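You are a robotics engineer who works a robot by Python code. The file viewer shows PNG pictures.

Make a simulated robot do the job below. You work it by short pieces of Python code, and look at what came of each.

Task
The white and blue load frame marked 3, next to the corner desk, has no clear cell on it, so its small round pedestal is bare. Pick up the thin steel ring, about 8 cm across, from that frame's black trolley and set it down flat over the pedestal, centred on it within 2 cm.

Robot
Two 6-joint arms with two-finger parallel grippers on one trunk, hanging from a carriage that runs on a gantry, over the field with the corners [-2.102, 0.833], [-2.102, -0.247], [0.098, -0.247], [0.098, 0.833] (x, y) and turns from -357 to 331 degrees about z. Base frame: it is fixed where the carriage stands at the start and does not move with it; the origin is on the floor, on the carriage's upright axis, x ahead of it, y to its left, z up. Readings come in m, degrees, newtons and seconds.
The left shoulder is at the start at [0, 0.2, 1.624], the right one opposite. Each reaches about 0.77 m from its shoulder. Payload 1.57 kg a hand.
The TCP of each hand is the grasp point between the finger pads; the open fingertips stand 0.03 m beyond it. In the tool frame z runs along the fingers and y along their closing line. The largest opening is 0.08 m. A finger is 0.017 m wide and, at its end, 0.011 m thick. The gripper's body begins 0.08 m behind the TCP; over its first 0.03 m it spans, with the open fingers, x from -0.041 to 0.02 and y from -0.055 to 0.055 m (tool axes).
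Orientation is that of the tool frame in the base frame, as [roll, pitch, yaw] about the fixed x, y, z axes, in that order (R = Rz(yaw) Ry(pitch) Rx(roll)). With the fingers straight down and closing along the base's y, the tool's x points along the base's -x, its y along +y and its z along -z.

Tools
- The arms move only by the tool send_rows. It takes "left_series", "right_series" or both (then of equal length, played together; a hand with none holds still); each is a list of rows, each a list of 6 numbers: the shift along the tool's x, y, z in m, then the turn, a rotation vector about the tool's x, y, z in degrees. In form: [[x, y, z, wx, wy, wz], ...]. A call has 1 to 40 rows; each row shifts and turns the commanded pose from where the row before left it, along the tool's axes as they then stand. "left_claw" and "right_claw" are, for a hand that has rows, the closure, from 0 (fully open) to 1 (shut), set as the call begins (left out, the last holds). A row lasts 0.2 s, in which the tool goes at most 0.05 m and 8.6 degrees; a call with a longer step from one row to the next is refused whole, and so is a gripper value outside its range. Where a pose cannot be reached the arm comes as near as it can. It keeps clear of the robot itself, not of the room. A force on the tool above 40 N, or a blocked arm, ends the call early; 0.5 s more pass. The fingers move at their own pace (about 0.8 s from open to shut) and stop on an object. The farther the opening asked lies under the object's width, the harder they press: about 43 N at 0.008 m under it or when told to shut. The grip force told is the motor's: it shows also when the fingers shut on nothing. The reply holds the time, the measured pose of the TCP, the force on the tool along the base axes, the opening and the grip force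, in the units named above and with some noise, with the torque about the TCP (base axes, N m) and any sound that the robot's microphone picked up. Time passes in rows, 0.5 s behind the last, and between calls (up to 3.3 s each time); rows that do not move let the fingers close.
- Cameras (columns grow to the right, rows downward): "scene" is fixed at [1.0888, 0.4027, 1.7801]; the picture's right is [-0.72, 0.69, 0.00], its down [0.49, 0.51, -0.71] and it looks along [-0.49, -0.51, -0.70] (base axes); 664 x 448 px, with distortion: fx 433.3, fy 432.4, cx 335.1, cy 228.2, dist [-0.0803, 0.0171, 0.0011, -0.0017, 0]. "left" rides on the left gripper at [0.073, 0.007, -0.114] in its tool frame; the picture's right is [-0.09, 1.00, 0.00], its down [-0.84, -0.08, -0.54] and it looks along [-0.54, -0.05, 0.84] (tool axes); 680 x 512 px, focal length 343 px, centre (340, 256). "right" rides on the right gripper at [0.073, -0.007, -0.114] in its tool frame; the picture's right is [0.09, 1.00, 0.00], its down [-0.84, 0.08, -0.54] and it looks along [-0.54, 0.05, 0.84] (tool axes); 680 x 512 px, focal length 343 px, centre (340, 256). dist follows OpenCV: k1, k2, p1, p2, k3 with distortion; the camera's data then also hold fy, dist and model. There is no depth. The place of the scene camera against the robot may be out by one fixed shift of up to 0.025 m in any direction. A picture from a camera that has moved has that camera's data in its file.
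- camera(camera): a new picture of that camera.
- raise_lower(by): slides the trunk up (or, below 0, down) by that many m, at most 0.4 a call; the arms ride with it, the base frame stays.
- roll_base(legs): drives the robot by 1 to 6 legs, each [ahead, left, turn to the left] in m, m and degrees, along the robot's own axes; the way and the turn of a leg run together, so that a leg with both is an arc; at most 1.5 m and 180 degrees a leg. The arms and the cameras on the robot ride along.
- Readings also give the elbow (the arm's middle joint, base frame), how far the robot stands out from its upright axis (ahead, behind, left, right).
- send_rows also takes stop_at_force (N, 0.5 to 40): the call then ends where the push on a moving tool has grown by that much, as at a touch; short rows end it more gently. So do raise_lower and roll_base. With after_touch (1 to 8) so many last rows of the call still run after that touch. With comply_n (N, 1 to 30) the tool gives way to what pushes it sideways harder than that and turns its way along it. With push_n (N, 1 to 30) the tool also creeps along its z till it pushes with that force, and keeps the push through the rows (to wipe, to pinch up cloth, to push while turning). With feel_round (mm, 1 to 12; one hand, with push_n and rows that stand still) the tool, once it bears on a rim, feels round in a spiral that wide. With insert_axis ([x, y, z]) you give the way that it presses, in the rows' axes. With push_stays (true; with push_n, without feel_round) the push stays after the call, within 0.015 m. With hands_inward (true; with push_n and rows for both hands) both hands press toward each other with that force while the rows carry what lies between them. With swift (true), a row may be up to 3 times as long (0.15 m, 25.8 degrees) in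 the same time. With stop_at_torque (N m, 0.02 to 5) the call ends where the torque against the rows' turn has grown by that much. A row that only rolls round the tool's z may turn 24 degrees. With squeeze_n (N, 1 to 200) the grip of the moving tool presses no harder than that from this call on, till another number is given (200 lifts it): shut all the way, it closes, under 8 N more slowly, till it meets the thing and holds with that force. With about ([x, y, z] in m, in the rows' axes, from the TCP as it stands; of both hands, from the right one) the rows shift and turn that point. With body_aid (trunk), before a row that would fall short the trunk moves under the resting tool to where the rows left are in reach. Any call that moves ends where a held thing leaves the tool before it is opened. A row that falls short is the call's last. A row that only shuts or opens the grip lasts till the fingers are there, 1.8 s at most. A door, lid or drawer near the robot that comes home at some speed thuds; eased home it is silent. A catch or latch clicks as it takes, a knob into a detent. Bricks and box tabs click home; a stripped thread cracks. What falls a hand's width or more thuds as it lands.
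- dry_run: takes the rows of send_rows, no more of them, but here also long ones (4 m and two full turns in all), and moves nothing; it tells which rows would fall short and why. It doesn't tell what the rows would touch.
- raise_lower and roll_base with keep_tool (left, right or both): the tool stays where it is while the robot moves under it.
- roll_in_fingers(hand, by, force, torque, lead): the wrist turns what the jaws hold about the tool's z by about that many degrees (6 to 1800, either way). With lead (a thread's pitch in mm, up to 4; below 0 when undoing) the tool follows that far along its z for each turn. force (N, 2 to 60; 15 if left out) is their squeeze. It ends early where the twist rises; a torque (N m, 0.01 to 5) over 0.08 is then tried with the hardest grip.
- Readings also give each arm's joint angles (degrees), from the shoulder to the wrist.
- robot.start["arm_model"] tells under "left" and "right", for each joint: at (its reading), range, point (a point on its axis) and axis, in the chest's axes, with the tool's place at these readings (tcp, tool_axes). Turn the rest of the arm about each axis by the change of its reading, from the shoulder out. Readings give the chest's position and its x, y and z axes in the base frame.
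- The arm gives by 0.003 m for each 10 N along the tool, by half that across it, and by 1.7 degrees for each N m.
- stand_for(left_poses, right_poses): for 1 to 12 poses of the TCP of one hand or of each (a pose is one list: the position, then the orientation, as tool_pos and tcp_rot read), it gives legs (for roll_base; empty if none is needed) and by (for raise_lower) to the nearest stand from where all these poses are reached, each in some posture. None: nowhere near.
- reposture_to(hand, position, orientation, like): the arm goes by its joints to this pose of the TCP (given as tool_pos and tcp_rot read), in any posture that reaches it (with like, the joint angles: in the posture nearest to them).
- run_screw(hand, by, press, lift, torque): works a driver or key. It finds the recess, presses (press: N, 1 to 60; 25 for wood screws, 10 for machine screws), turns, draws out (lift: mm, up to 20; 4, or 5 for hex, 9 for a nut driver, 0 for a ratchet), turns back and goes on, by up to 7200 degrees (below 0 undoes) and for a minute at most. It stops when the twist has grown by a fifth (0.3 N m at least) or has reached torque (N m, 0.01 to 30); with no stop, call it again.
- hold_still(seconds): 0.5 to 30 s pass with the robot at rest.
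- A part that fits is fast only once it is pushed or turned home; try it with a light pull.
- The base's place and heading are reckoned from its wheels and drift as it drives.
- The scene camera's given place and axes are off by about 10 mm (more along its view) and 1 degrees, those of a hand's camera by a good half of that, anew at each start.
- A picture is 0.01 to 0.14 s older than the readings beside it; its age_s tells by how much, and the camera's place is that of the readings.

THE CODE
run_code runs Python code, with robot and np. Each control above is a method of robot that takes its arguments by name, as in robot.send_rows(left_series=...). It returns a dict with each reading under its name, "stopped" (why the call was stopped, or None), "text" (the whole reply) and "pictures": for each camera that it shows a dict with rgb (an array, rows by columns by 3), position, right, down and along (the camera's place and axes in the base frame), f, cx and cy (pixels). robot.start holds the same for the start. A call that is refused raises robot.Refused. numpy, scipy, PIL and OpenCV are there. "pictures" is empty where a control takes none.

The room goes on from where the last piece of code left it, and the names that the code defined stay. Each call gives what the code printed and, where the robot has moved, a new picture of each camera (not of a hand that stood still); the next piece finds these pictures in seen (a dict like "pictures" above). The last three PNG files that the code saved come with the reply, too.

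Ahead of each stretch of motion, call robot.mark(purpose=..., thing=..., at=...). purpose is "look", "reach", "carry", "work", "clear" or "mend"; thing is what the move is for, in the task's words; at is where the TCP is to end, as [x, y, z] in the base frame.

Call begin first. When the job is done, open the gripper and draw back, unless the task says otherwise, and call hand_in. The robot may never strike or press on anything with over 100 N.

Request:
begin()

```text
The code runs in /workdir/runs/start0.
time: 0.0
left_tool_pos: [0.3205, 0.1994, 1.0002]
left_tcp_rot: [180.0, 28.7, 180.0]
left_ft_force: [-0.6, 0.0, -0.3]
left_ft_torque: [-0.03, 0.04, 0.02]
left_grip_width: 0.0799
left_finger_force: 0.0
left_joint angles: [0.0, -4.5, 0.0, 71.6, 0.0, -38.4, 0.0]
left_elbow: [0.0104, 0.1987, 1.3203]
right_tool_pos: [0.3598, -0.2523, 0.9998]
right_tcp_rot: [-180.0, 0.1, 179.9]
right_ft_force: [0.5, 0.3, -1.4]
right_ft_torque: [0.02, -0.01, 0.01]
right_grip_width: 0.0799
right_finger_force: 0.1
right_joint angles: [8.4, 32.6, 0.0, 22.4, 0.0, -55.0, -8.4]
right_elbow: [0.1874, -0.226, 1.3901]
trunk travel left (down, up): [-0.624, 0.012]
robot x, y, heading: [0.0003, -0.0017, -0.0]
stands out: [0.404, 0.094, 0.263, 0.308]
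chest position: [-0.0006, -0.0006, 1.6237]
chest axes: [[1.0, 0.0, 0.0], [0.0, 1.0, 0.0], [0.0, 0.0, 1.0]]
at 0 s; pictures: scene, right, left
```

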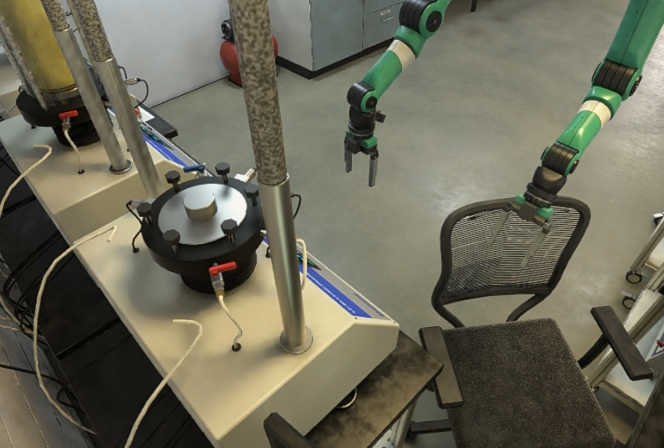

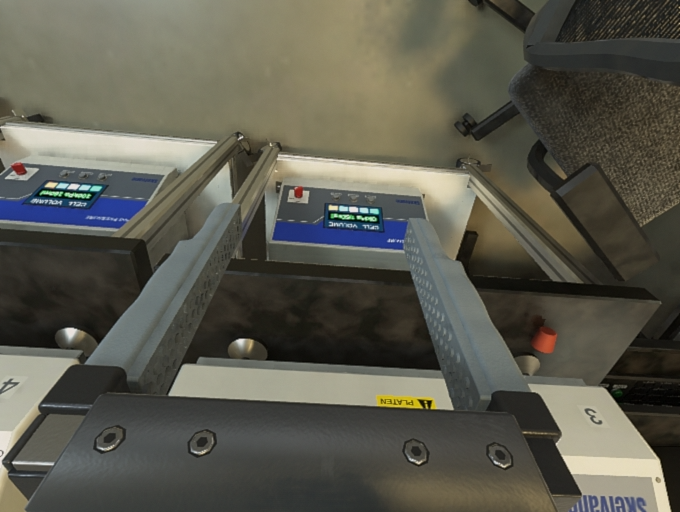

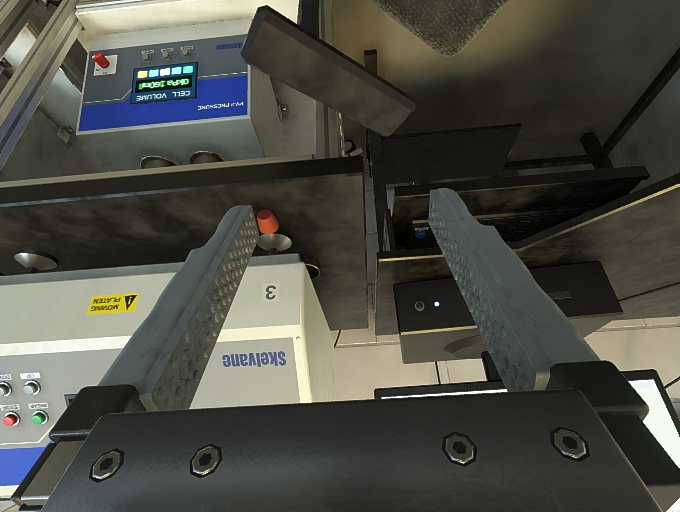

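```python
import numpy as np, cv2
from PIL import Image
S=robot.start
print(S.keys())
for k,p in S['pictures'].items():
    print(k,{a:(b if a!='rgb' else b.shape) for a,b in p.items()})
print(S['arm_model'])
def crop(p,box,sc,name):
    im=Image.fromarray(p['rgb'] if isinstance(p,dict) else p).crop(box)
    im=im.resize((int(im.width*sc),int(im.height*sc)),Image.BICUBIC); im.save(name)
P=S['pictures']
crop(P['scene'],(260,300,460,448),5,'a.png')
crop(P['left'],(220,170,400,350),5,'b.png')
crop(P['scene'],(110,130,330,330),4.5,'c.png')
```

```text
dict_keys(['stopped', 'text', 'time', 'left_tool_pos', 'left_tcp_rot', 'left_ft_force', 'left_ft_torque', 'left_grip_width', 'left_finger_force', 'left_joint angles', 'left_elbow', 'right_tool_pos', 'right_tcp_rot', 'right_ft_force', 'right_ft_torque', 'right_grip_width', 'right_finger_force', 'right_joint angles', 'right_elbow', 'trunk travel left (down, up)', 'robot x, y, heading', 'stands out', 'chest position', 'chest axes', 'pictures', 'arm_model'])
scene {'position': array([1.0888, 0.4027, 1.7801]), 'right': array([-0.7211,  0.6928,  0.    ]), 'down': array([ 0.4865,  0.5064, -0.7119]), 'along': array([-0.4932, -0.5134, -0.7023]), 'f': 433.3, 'cx': 335.1, 'cy': 228.2, 'fy': 432.4, 'dist': array([-0.0803,  0.0171,  0.0011, -0.0017,  0.    ]), 'model': 'radial', 'age_s': 0.032, 'rgb': (448, 664, 3)}
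right {'position': array([ 0.2874, -0.2585,  1.1149]), 'right': array([-0.0922,  0.9957,  0.0011]), 'down': array([0.8382, 0.077 , 0.5398]), 'along': array([ 0.5374,  0.0508, -0.8417]), 'f': 342.8, 'cx': 340.0, 'cy': 256.0, 'age_s': 0.044, 'rgb': (512, 680, 3)}
left {'position': array([0.2026, 0.2085, 1.0663]), 'right': array([0.0816, 0.9957, 0.0439]), 'down': array([ 0.4746, -0.0775,  0.8768]), 'along': array([ 0.8764, -0.0507, -0.4789]), 'f': 342.8, 'cx': 340.0, 'cy': 256.0, 'age_s': 0.051, 'rgb': (512, 680, 3)}
{'left': {'at': [0.01, -4.53, 0.0, 71.57, -0.01, -38.39, 0.01], 'range': [[-107.0, 107.0], [-66.0, 124.0], [0.0, 0.0], [2.0, 147.0], [-164.0, 164.0], [-55.0, 115.0], [-172.0, 172.0]], 'point': [[0.0, 0.1996, 0.0952], [0.0, 0.1996, 0.0], [-0.0072, 0.1996, -0.0906], [0.0094, 0.1996, -0.3046], [0.0656, 0.1996, -0.3647], [0.2129, 0.1996, -0.427], [0.2464, 0.1996, -0.4885]], 'axis': [[0.0, 0.0, 1.0], [0.0003, -1.0, 0.0], [0.0, 0.0, 0.0], [0.0003, -1.0, 0.0], [-0.9208, -0.0002, 0.39], [0.0002, -1.0, -0.0002], [-0.4795, -0.0003, 0.8775]], 'slides': [False, False, False, False, False, False, False], 'tcp': [0.3207, 0.1997, -0.6245], 'tool_axes': [[-0.8775, -0.0001, -0.4795], [-0.0003, 1.0, 0.0002], [0.4795, 0.0003, -0.8775]]}, 'right': {'at': [8.38, 32.57, 0.0, 22.44, 0.0, -55.0, -8.37], 'range': [[-107.0, 107.0], [-66.0, 124.0], [0.0, 0.0], [2.0, 147.0], [-164.0, 164.0], [-55.0, 115.0], [-172.0, 172.0]], 'point': [[0.0, -0.1996, 0.0952], [0.0, -0.1996, 0.0], [0.0484, -0.2067, -0.0766], [0.1892, -0.2274, -0.2373], [0.2312, -0.2336, -0.3078], [0.3608, -0.2527, -0.3995], [0.3608, -0.2527, -0.4695]], 'axis': [[0.0, 0.0, -1.0], [-0.1457, -0.9893, 0.0], [0.0, 0.0, 0.0], [-0.1457, -0.9893, 0.0], [0.8105, -0.1193, -0.5735], [-0.1456, -0.9893, 0.0], [0.0001, -0.0001, -1.0]], 'slides':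 [False, False, False, False, False, False, False], 'tcp': [0.3608, -0.2527, -0.6245], 'tool_axes': [[-1.0, 0.0, -0.0001], [0.0, 1.0, -0.0001], [0.0001, -0.0001, -1.0]]}}
at 0 s; pictures: a.png, b.png, c.png
```

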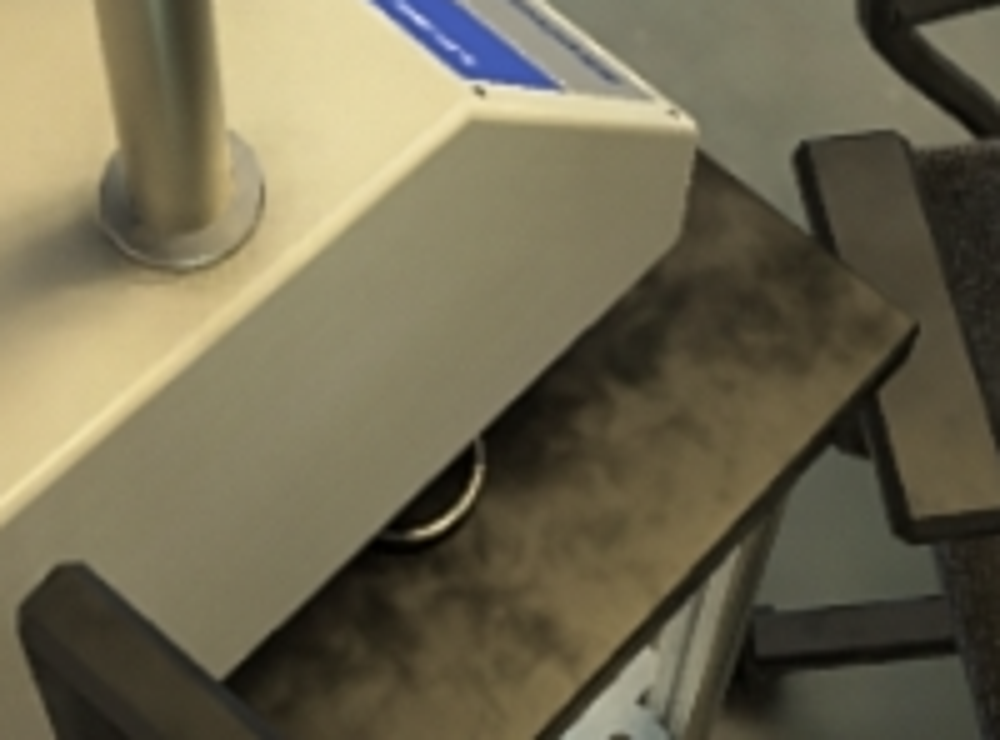

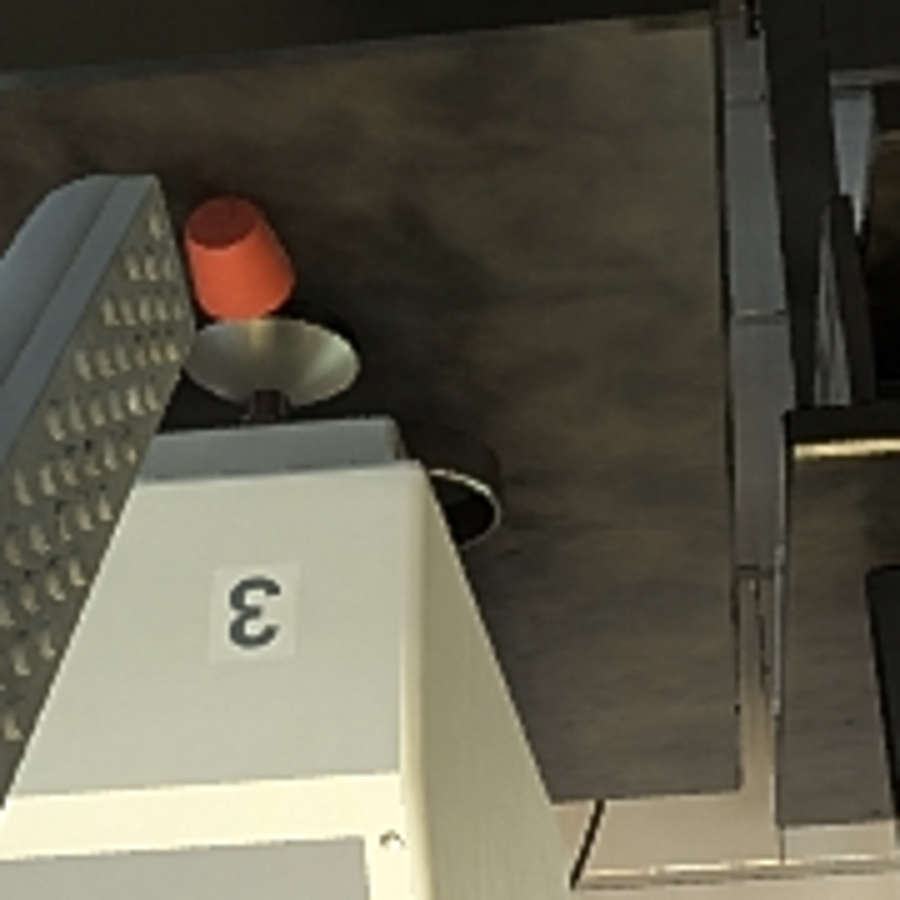

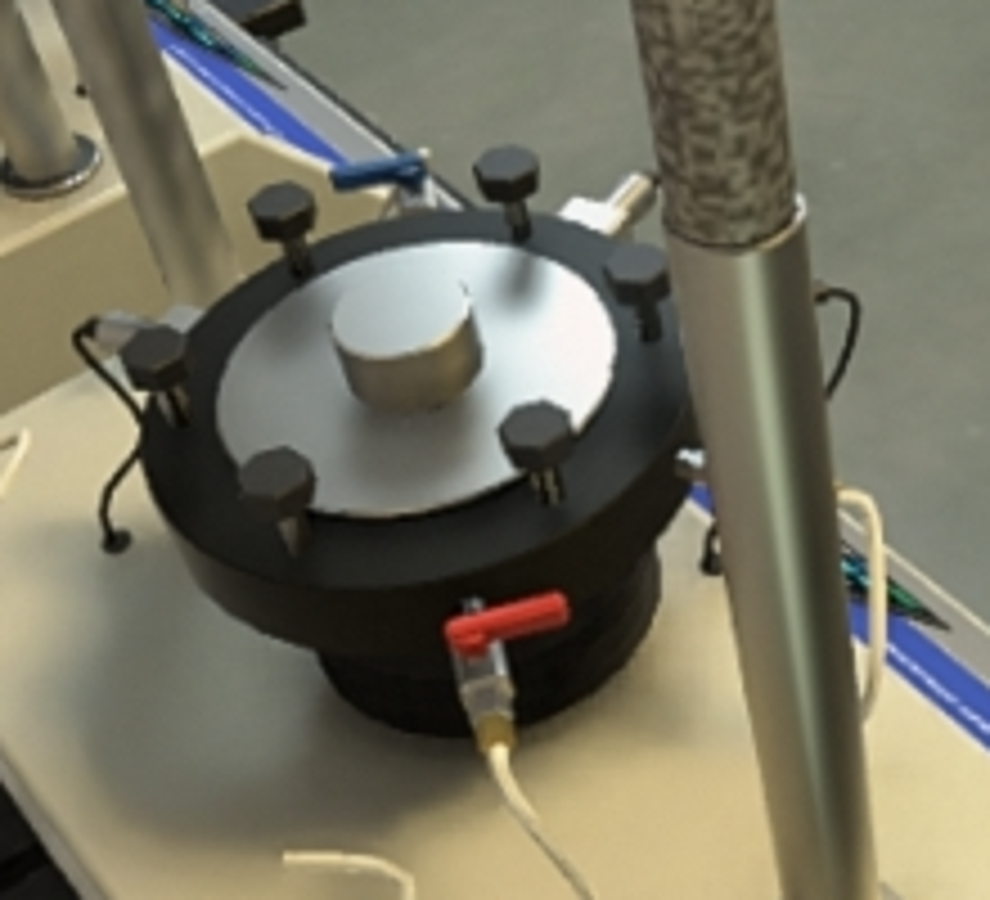

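```python
from PIL import ImageDraw
from scipy.spatial.transform import Rotation as Rot
def ray(p,u,v):
    K=np.array([[p['f'],0,p['cx']],[0,p.get('fy',p['f']),p['cy']],[0,0,1.]])
    d=p.get('dist',None)
    xy=cv2.undistortPoints(np.array([[[u,v]]],float),K,None if d is None else np.array(d,float))[0,0]
    r=xy[0]*p['right']+xy[1]*p['down']+p['along']
    return np.array(p['position']),r/np.linalg.norm(r)
def proj(p,X):
    X=np.atleast_2d(X)-p['position']
    c=np.stack([X@p['right'],X@p['down'],X@p['along']],1)
    K=np.array([[p['f'],0,p['cx']],[0,p.get('fy',p['f']),p['cy']],[0,0,1.]])
    d=p.get('dist',np.zeros(5))
    return cv2.projectPoints(c,np.zeros(3),np.zeros(3),K,np.array(d,float))[0][:,0]
def tri(obs):
    A=np.zeros((3,3));b=np.zeros(3)
    for p,u,v in obs:
        o,r=ray(p,u,v);M=np.eye(3)-np.outer(r,r);A+=M;b+=M@o
    X=np.linalg.solve(A,b)
    return X.round(4),[ (proj(p,X)[0]-[u,v]).round(1) for p,u,v in obs]
def onz(p,u,v,z):
    o,r=ray(p,u,v);return o+r*(z-o[2])/r[2]
def grid(p,box,sc,name,step=10,gamma=1.0,pts=None):
    a=p['rgb'] if isinstance(p,dict) else p
    a=(255*(a/255.)**gamma).astype(np.uint8)
    im=Image.fromarray(a).crop(box)
    im=im.resize((int(im.width*sc),int(im.height*sc)),Image.BICUBIC)
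    d=ImageDraw.Draw(im)
    for x in range((box[0]//step+1)*step,box[2],step):
        X=(x+.5-box[0])*sc; d.line([(X,0),(X,8)],fill=(0,255,255)); d.text((X+2,8),str(x),fill=(0,255,255))
        for y in range((box[1]//step+1)*step,box[3],step):
            Y=(y+.5-box[1])*sc; d.rectangle([X-.5,Y-.5,X+.5,Y+.5],fill=(0,255,255))
    for y in range((box[1]//step+1)*step,box[3],step):
        Y=(y+.5-box[1])*sc; d.line([(0,Y),(8,Y)],fill=(0,255,255)); d.text((10,Y-5),str(y),fill=(0,255,255))
    if pts is not None:
        for u,v in pts:
            X=(u+.5-box[0])*sc;Y=(v+.5-box[1])*sc; d.ellipse([X-1.5,Y-1.5,X+1.5,Y+1.5],fill=(255,0,255))
    im.save(name)
def avgpic(cam,n=6):
    ps=[robot.camera(camera=cam)['pictures'][cam] for i in range(n)]
    q=dict(ps[0]); q['rgb']=np.mean([p['rgb'] for p in ps],0).round().astype(np.uint8)
    for k in ['position','right','down','along']: q[k]=np.mean([p[k] for p in ps],0)
    return q
s0=avgpic('scene');l0=avgpic('left');r0=avgpic('right')
grid(s0,(270,290,460,448),6,'a.png',gamma=0.7)
grid(l0,(230,150,400,400),5,'b.png',gamma=0.6)
grid(r0,(490,260,680,512),4.5,'c.png',gamma=0.7)
```

```text
at 0 s; pictures: a.png, b.png, c.png
```

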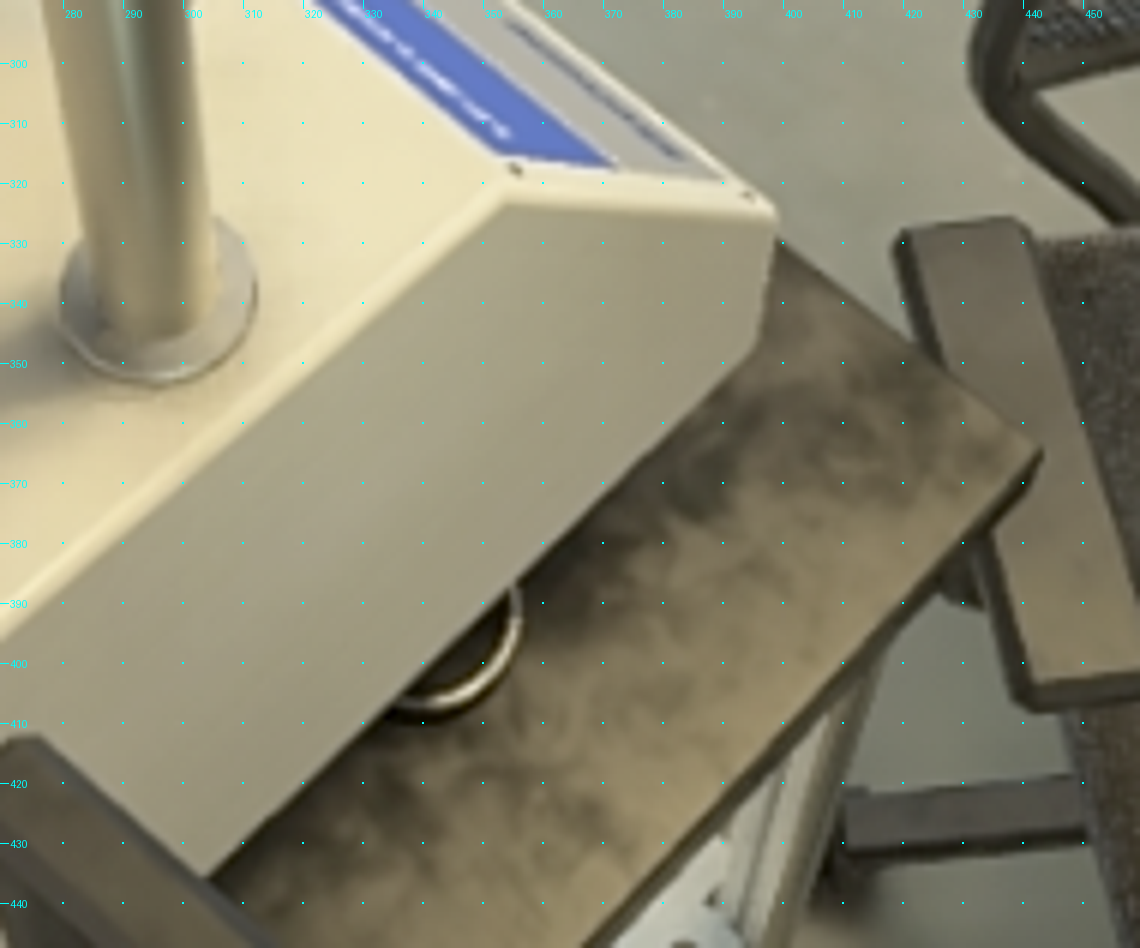

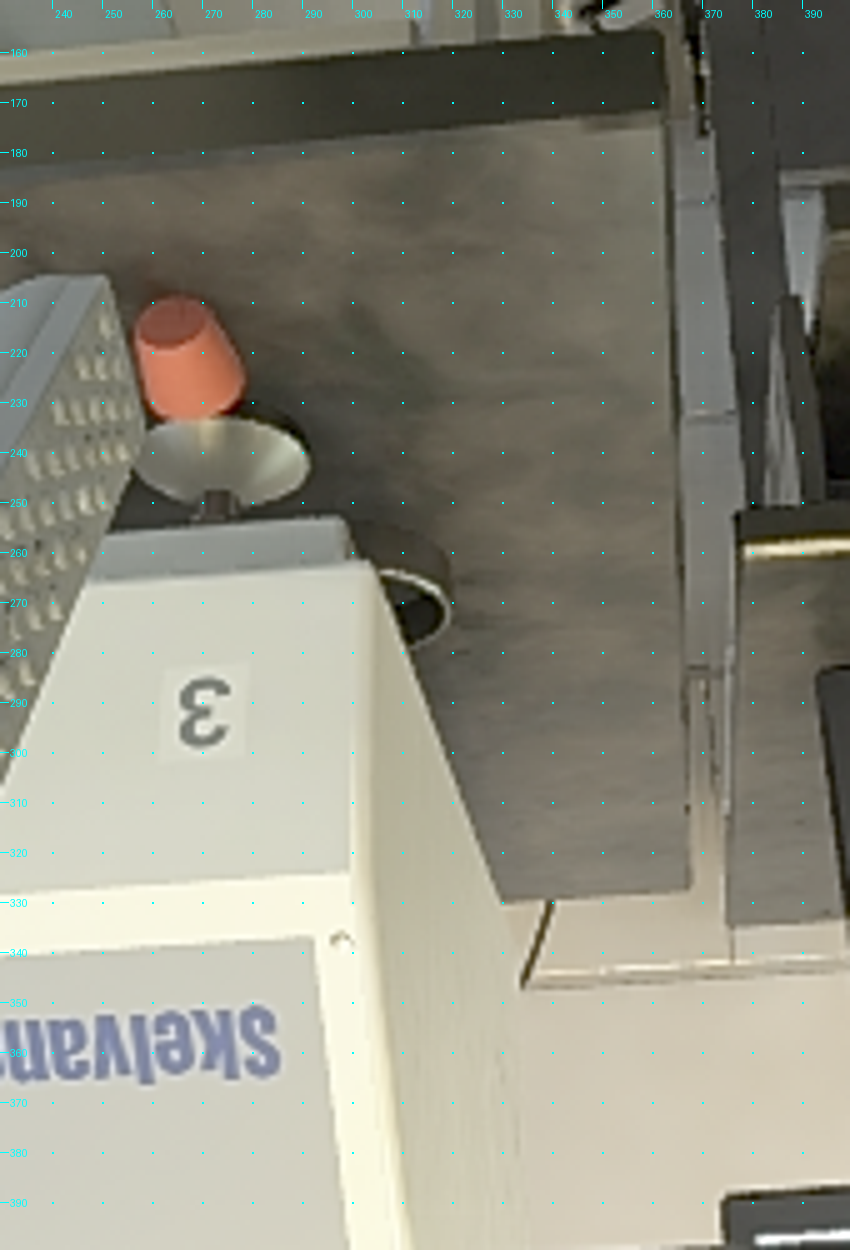

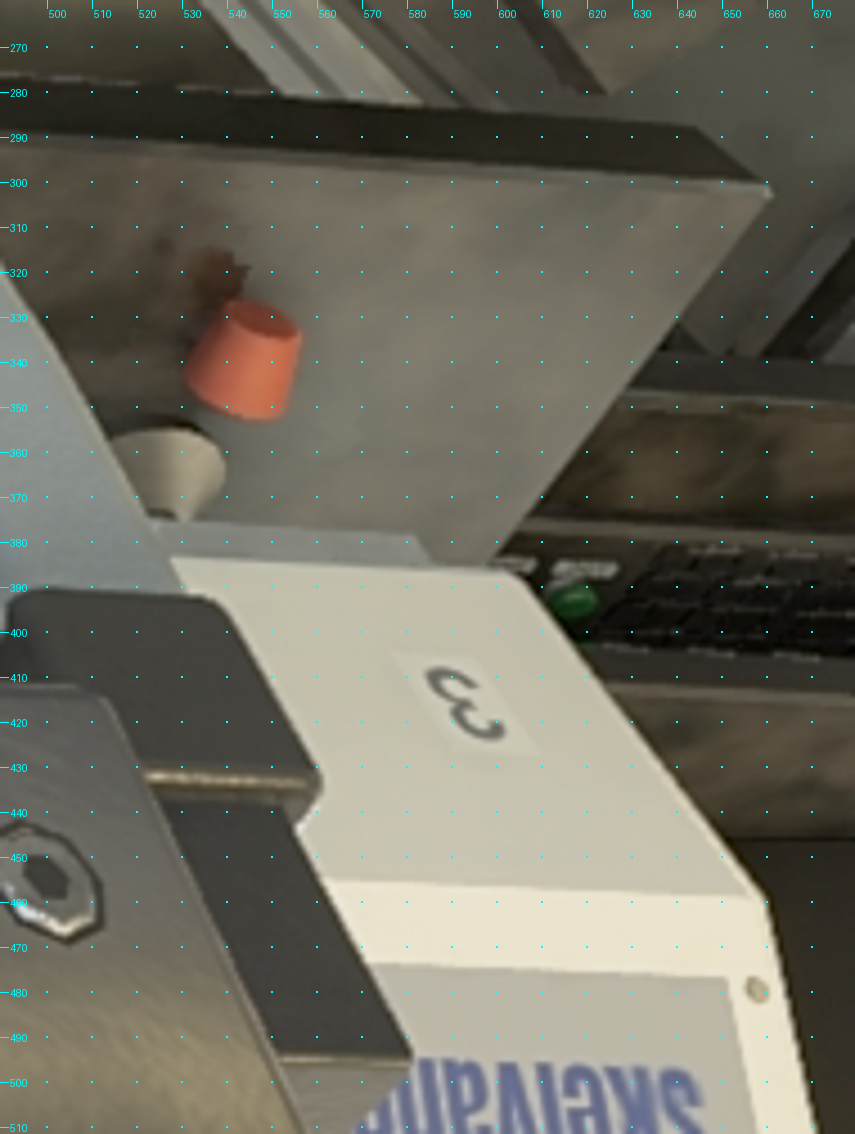

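```python
F={'trolley corner':[(s0,443,364.5),(l0,362.3,172.5),(r0,661,301.5)],
'screw':[(s0,394,322),(l0,297.7,337.5),(r0,657.7,479.5)],
'frame bottom corner':[(s0,395.5,347),(l0,303.5,262),(r0,604,386.5)],
'frame knee':[(s0,399,325),(l0,302,324),(r0,660,459.5)],
'3':[(l0,270.5,292),(r0,593,416)],
'plinth':[(l0,298.5,253),(r0,581.5,378.5)],
'stopper':[(l0,264.5,213.5),(r0,549,330.3)],
'trolley corner low':[(l0,361.5,155.5),(r0,644,287.5)],
}
for k,o in F.items():
    print(k,tri(o))
    if len(o)==3: print('   hands only',tri(o[1:]), ' scene+left',tri(o[:2]))
# fingers in the scene camera
def pose(r,h): return np.array(r[h+'_tool_pos']),Rot.from_euler('xyz',r[h+'_tcp_rot'],degrees=True).as_matrix()
pts=[]
for h in ['left','right']:
    p,R=pose(S,h)
    for sy in (-1,1):
        for sx in (-1,1):
            pts.append(proj(s0,p+R@np.array([sx*0.0085,sy*0.04,0.03]))[0])
            pts.append(proj(s0,p+R@np.array([sx*0.0085,sy*0.051,0.03]))[0])
grid(s0,(330,110,400,200),10,'a.png',pts=pts)
grid(s0,(470,190,570,290),9,'b.png',pts=pts,gamma=0.7)
```

```text
trolley corner (array([0.5359, 0.2113, 0.7663]), [array([-2.9,  4. ]), array([-9.1,  0.8]), array([17. , -2.7])])
   hands only (array([0.5609, 0.2237, 0.7425]), [array([-0.2, -0.7]), array([0.3, 0.7])])  scene+left (array([0.5266, 0.2171, 0.7759]), [array([1.8, 1.3]), array([-4.2,  1.2])])
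screw (array([0.6306, 0.1104, 0.9477]), [array([-1.6,  5.4]), array([-11. ,   2.2]), array([16.7,  1.6])])
   hands only (array([0.656 , 0.1192, 0.9366]), [array([-0.3, -1.4]), array([1.3, 2.1])])  scene+left (array([0.6226, 0.1162, 0.9517]), [array([2.9, 3.9]), array([-8. ,  3.5])])
frame bottom corner (array([0.6214, 0.1197, 0.8429]), [array([-1.8,  4.3]), array([-9.4,  1. ]), array([13. , -0.4])])
   hands only (array([0.6464, 0.1279, 0.827 ]), [array([-0.3, -1.3]), array([0.7, 1.5])])  scene+left (array([0.6139, 0.1261, 0.849 ]), [array([2.4, 2.8]), array([-6. ,  2.1])])
frame knee (array([0.6199, 0.1181, 0.9332]), [array([-1.5,  5.2]), array([-10.8,   1.8]), array([16.4,  1.4])])
   hands only (array([0.6443, 0.1269, 0.9217]), [array([-0.3, -1.6]), array([1.4, 2.3])])  scene+left (array([0.6121, 0.1238, 0.9377]), [array([2.8, 3.6]), array([-7.7,  3.2])])
3 (array([0.644 , 0.0816, 0.8727]), [array([-0.3, -1.1]), array([0.7, 1.4])])
plinth (array([0.6602, 0.1176, 0.8037]), [array([-0.2, -0.9]), array([0.5, 1. ])])
stopper (array([0.6145, 0.0742, 0.7582]), [array([-0.1, -0.3]), array([0.1, 0.3])])
trolley corner low (array([0.5619, 0.2249, 0.7096]), [array([-0.3, -1. ]), array([0.3, 0.9])])
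at 0 s; pictures: a.png, b.png
```

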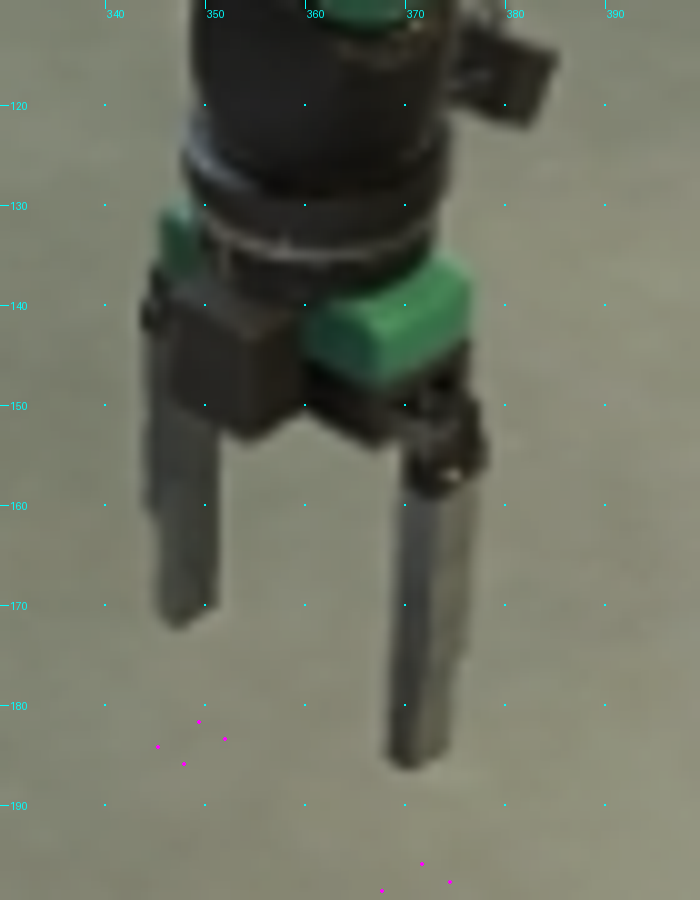

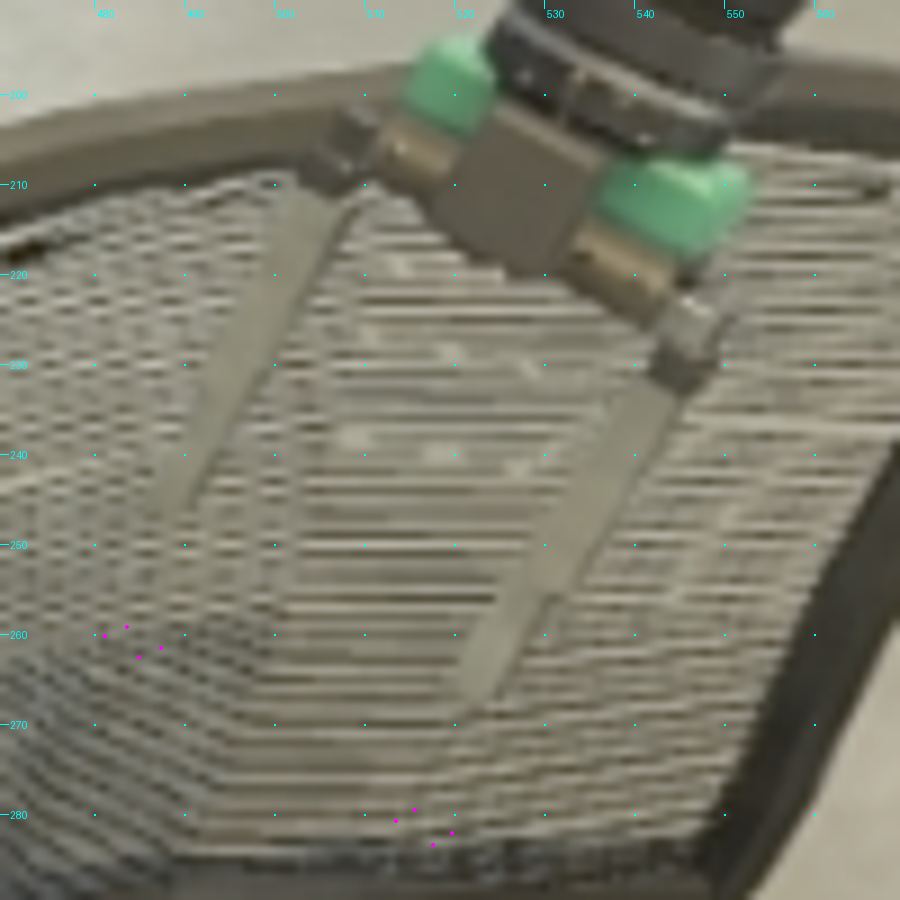

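```python
def tips(r,h,w=0.04):
    p,R=pose(r,h);o=[]
    for sy in (-1,1):
        for sx in (-1,1):
            o.append(p+R@np.array([sx*0.0085,sy*w,0.03]))
            o.append(p+R@np.array([sx*0.0085,sy*(w+0.011),0.03]))
    return np.array(o)
grid(l0,(190,160,500,280),4,'a.png',pts=proj(l0,tips(S,'left')),gamma=0.7)
grid(r0,(170,170,480,290),4,'b.png',pts=proj(r0,tips(S,'right')),gamma=0.7)
grid(s0,(0,0,664,448),2,'c.png',step=50,gamma=0.7)
```

```text
at 0 s; pictures: a.png, b.png, c.png
```

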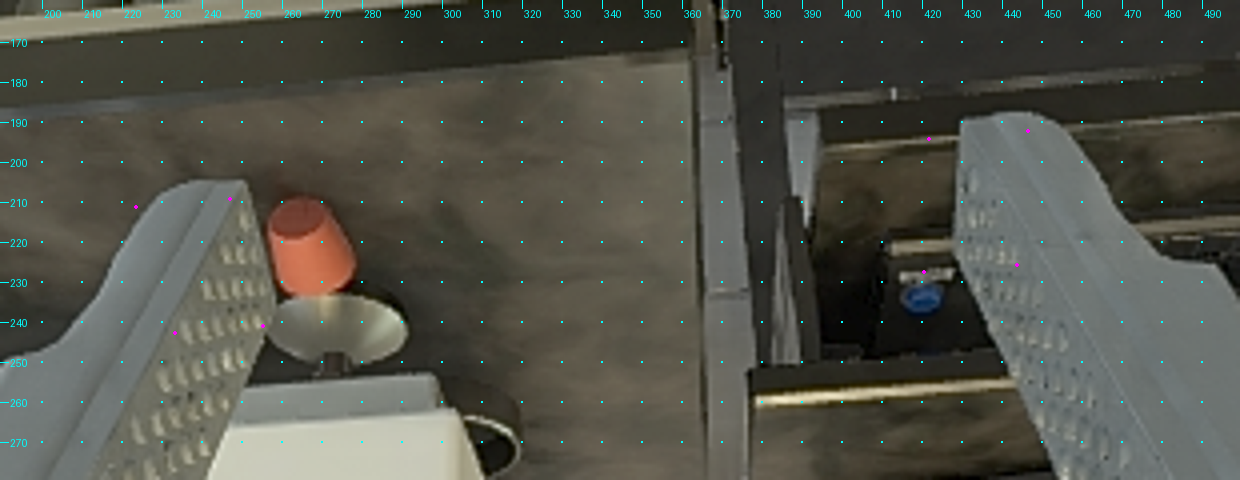

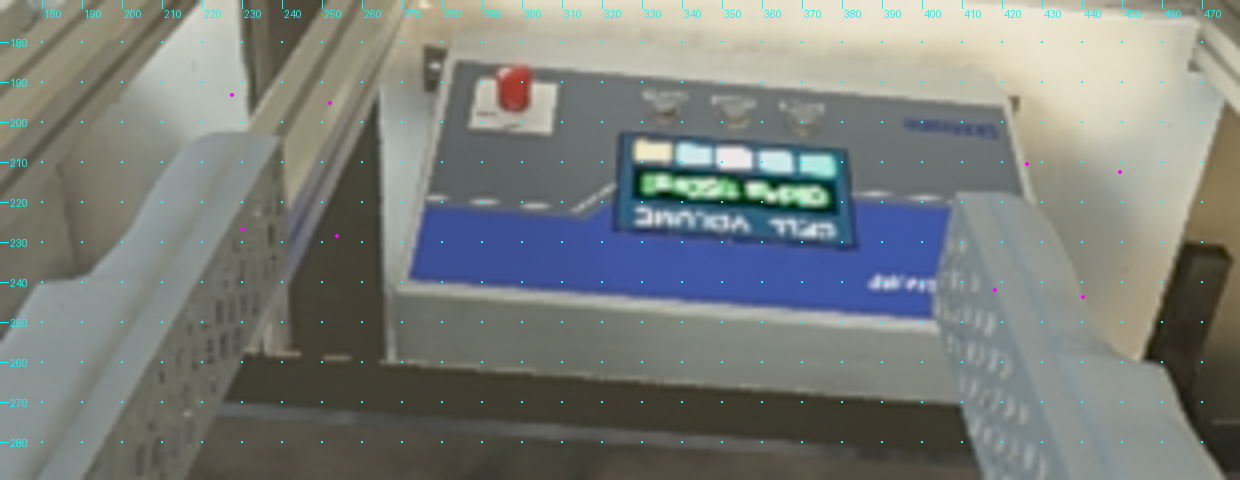

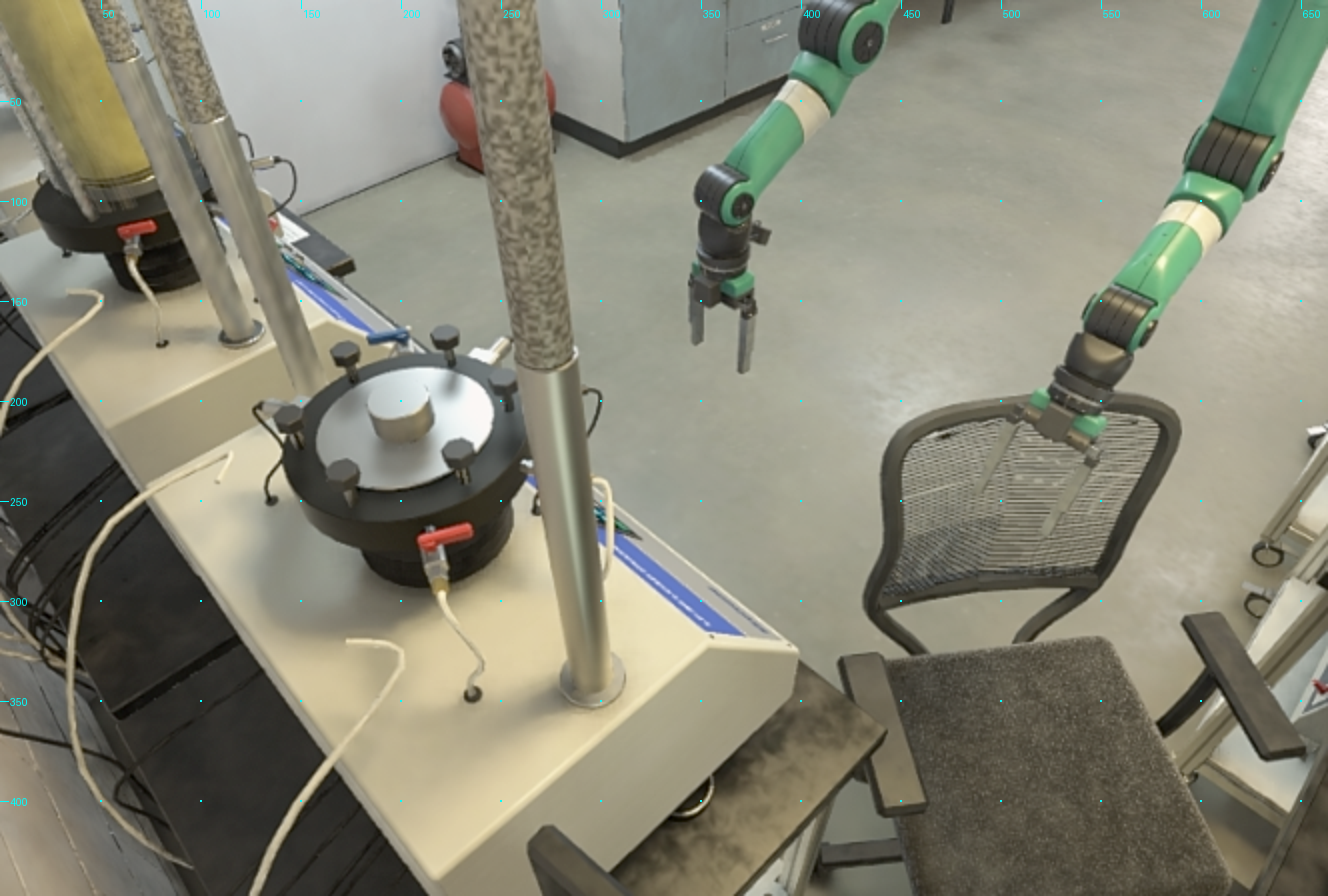

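```python
grid(l0,(0,0,680,512),2,'a.png',step=50,gamma=0.6)
grid(r0,(0,0,680,512),2,'b.png',step=50,gamma=0.6)
grid(l0,(280,240,340,300),15,'c.png',step=5,gamma=0.5)
```

```text
at 0 s; pictures: a.png, b.png, c.png
```

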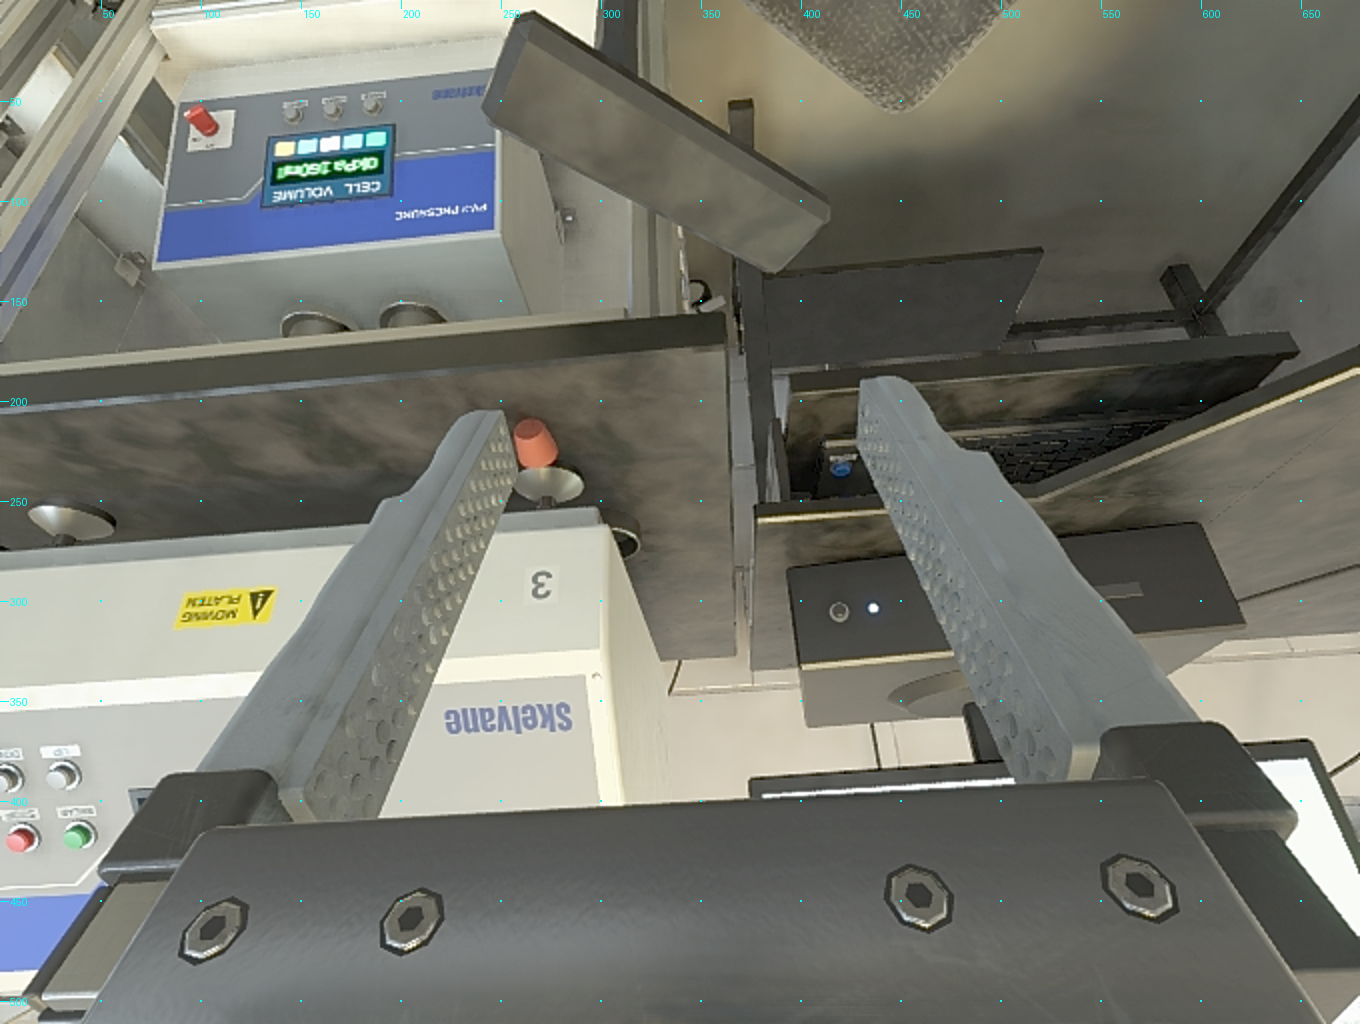

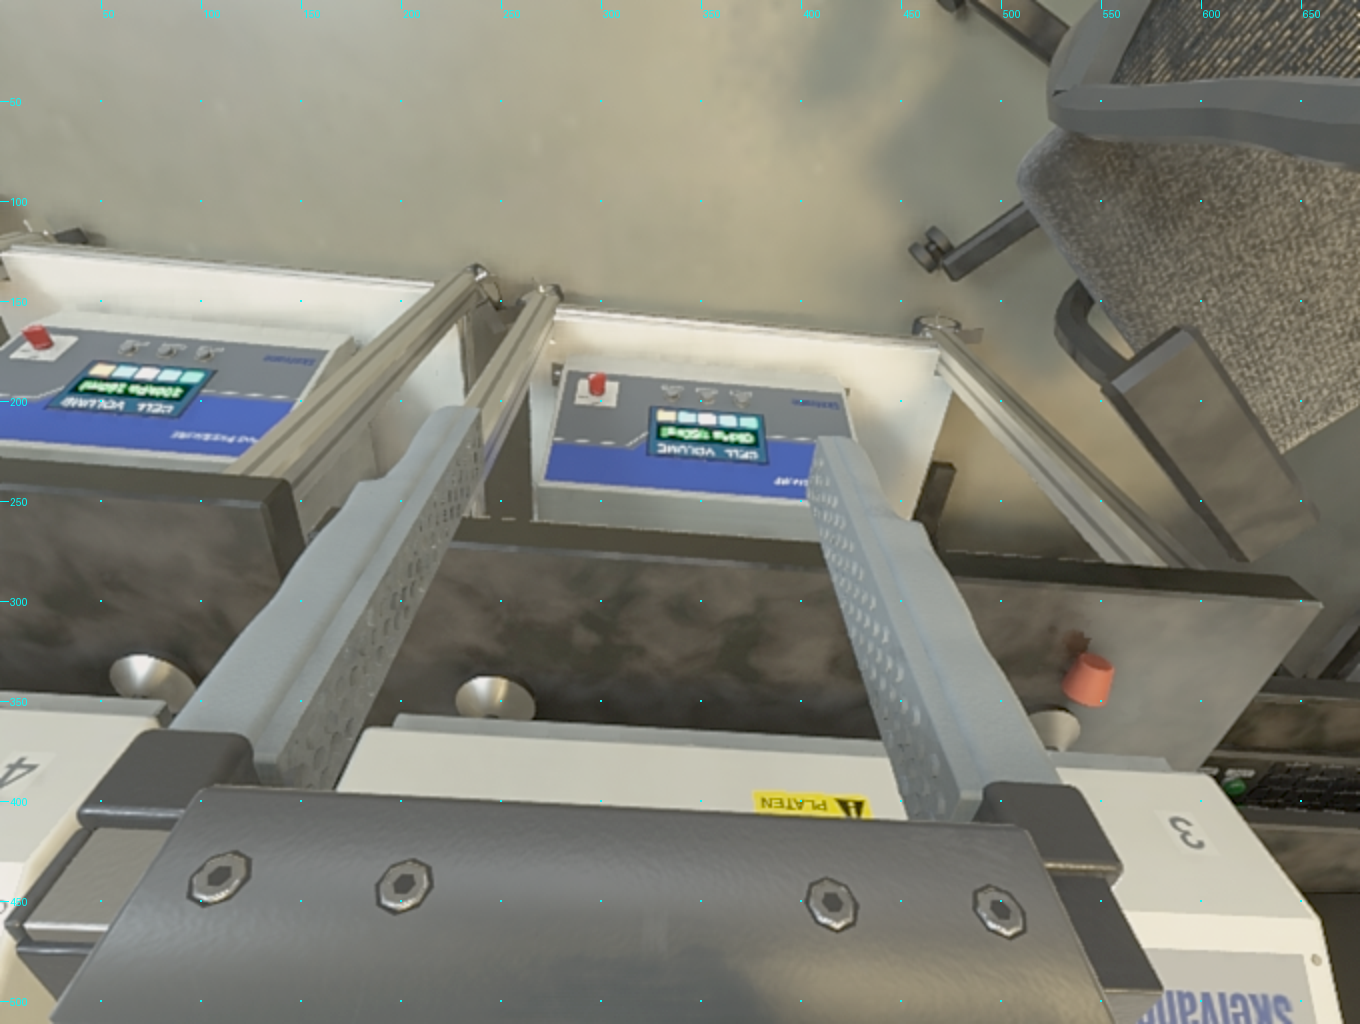

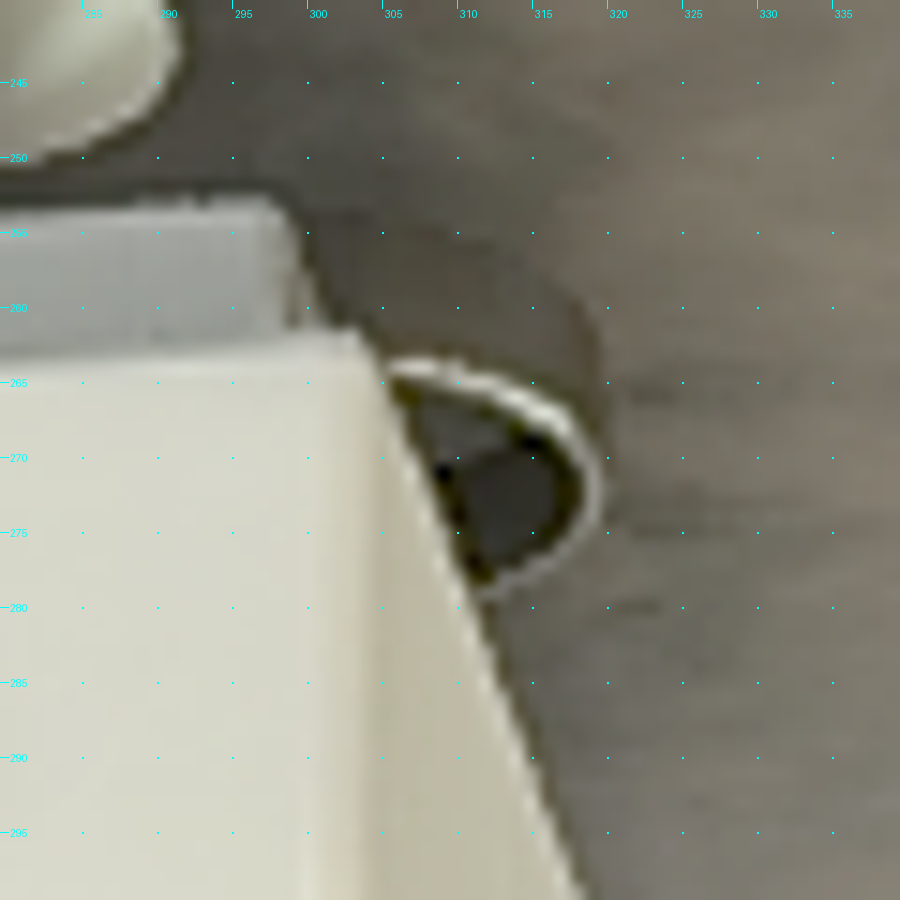

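```python
grid(s0,(130,150,280,300),8,'a.png',gamma=0.8)
grid(s0,(320,375,370,420),20,'b.png',step=5,gamma=0.6)
grid(s0,(400,300,664,448),5,'c.png',step=10,gamma=0.6)
```

```text
at 0 s; pictures: a.png, b.png, c.png
```

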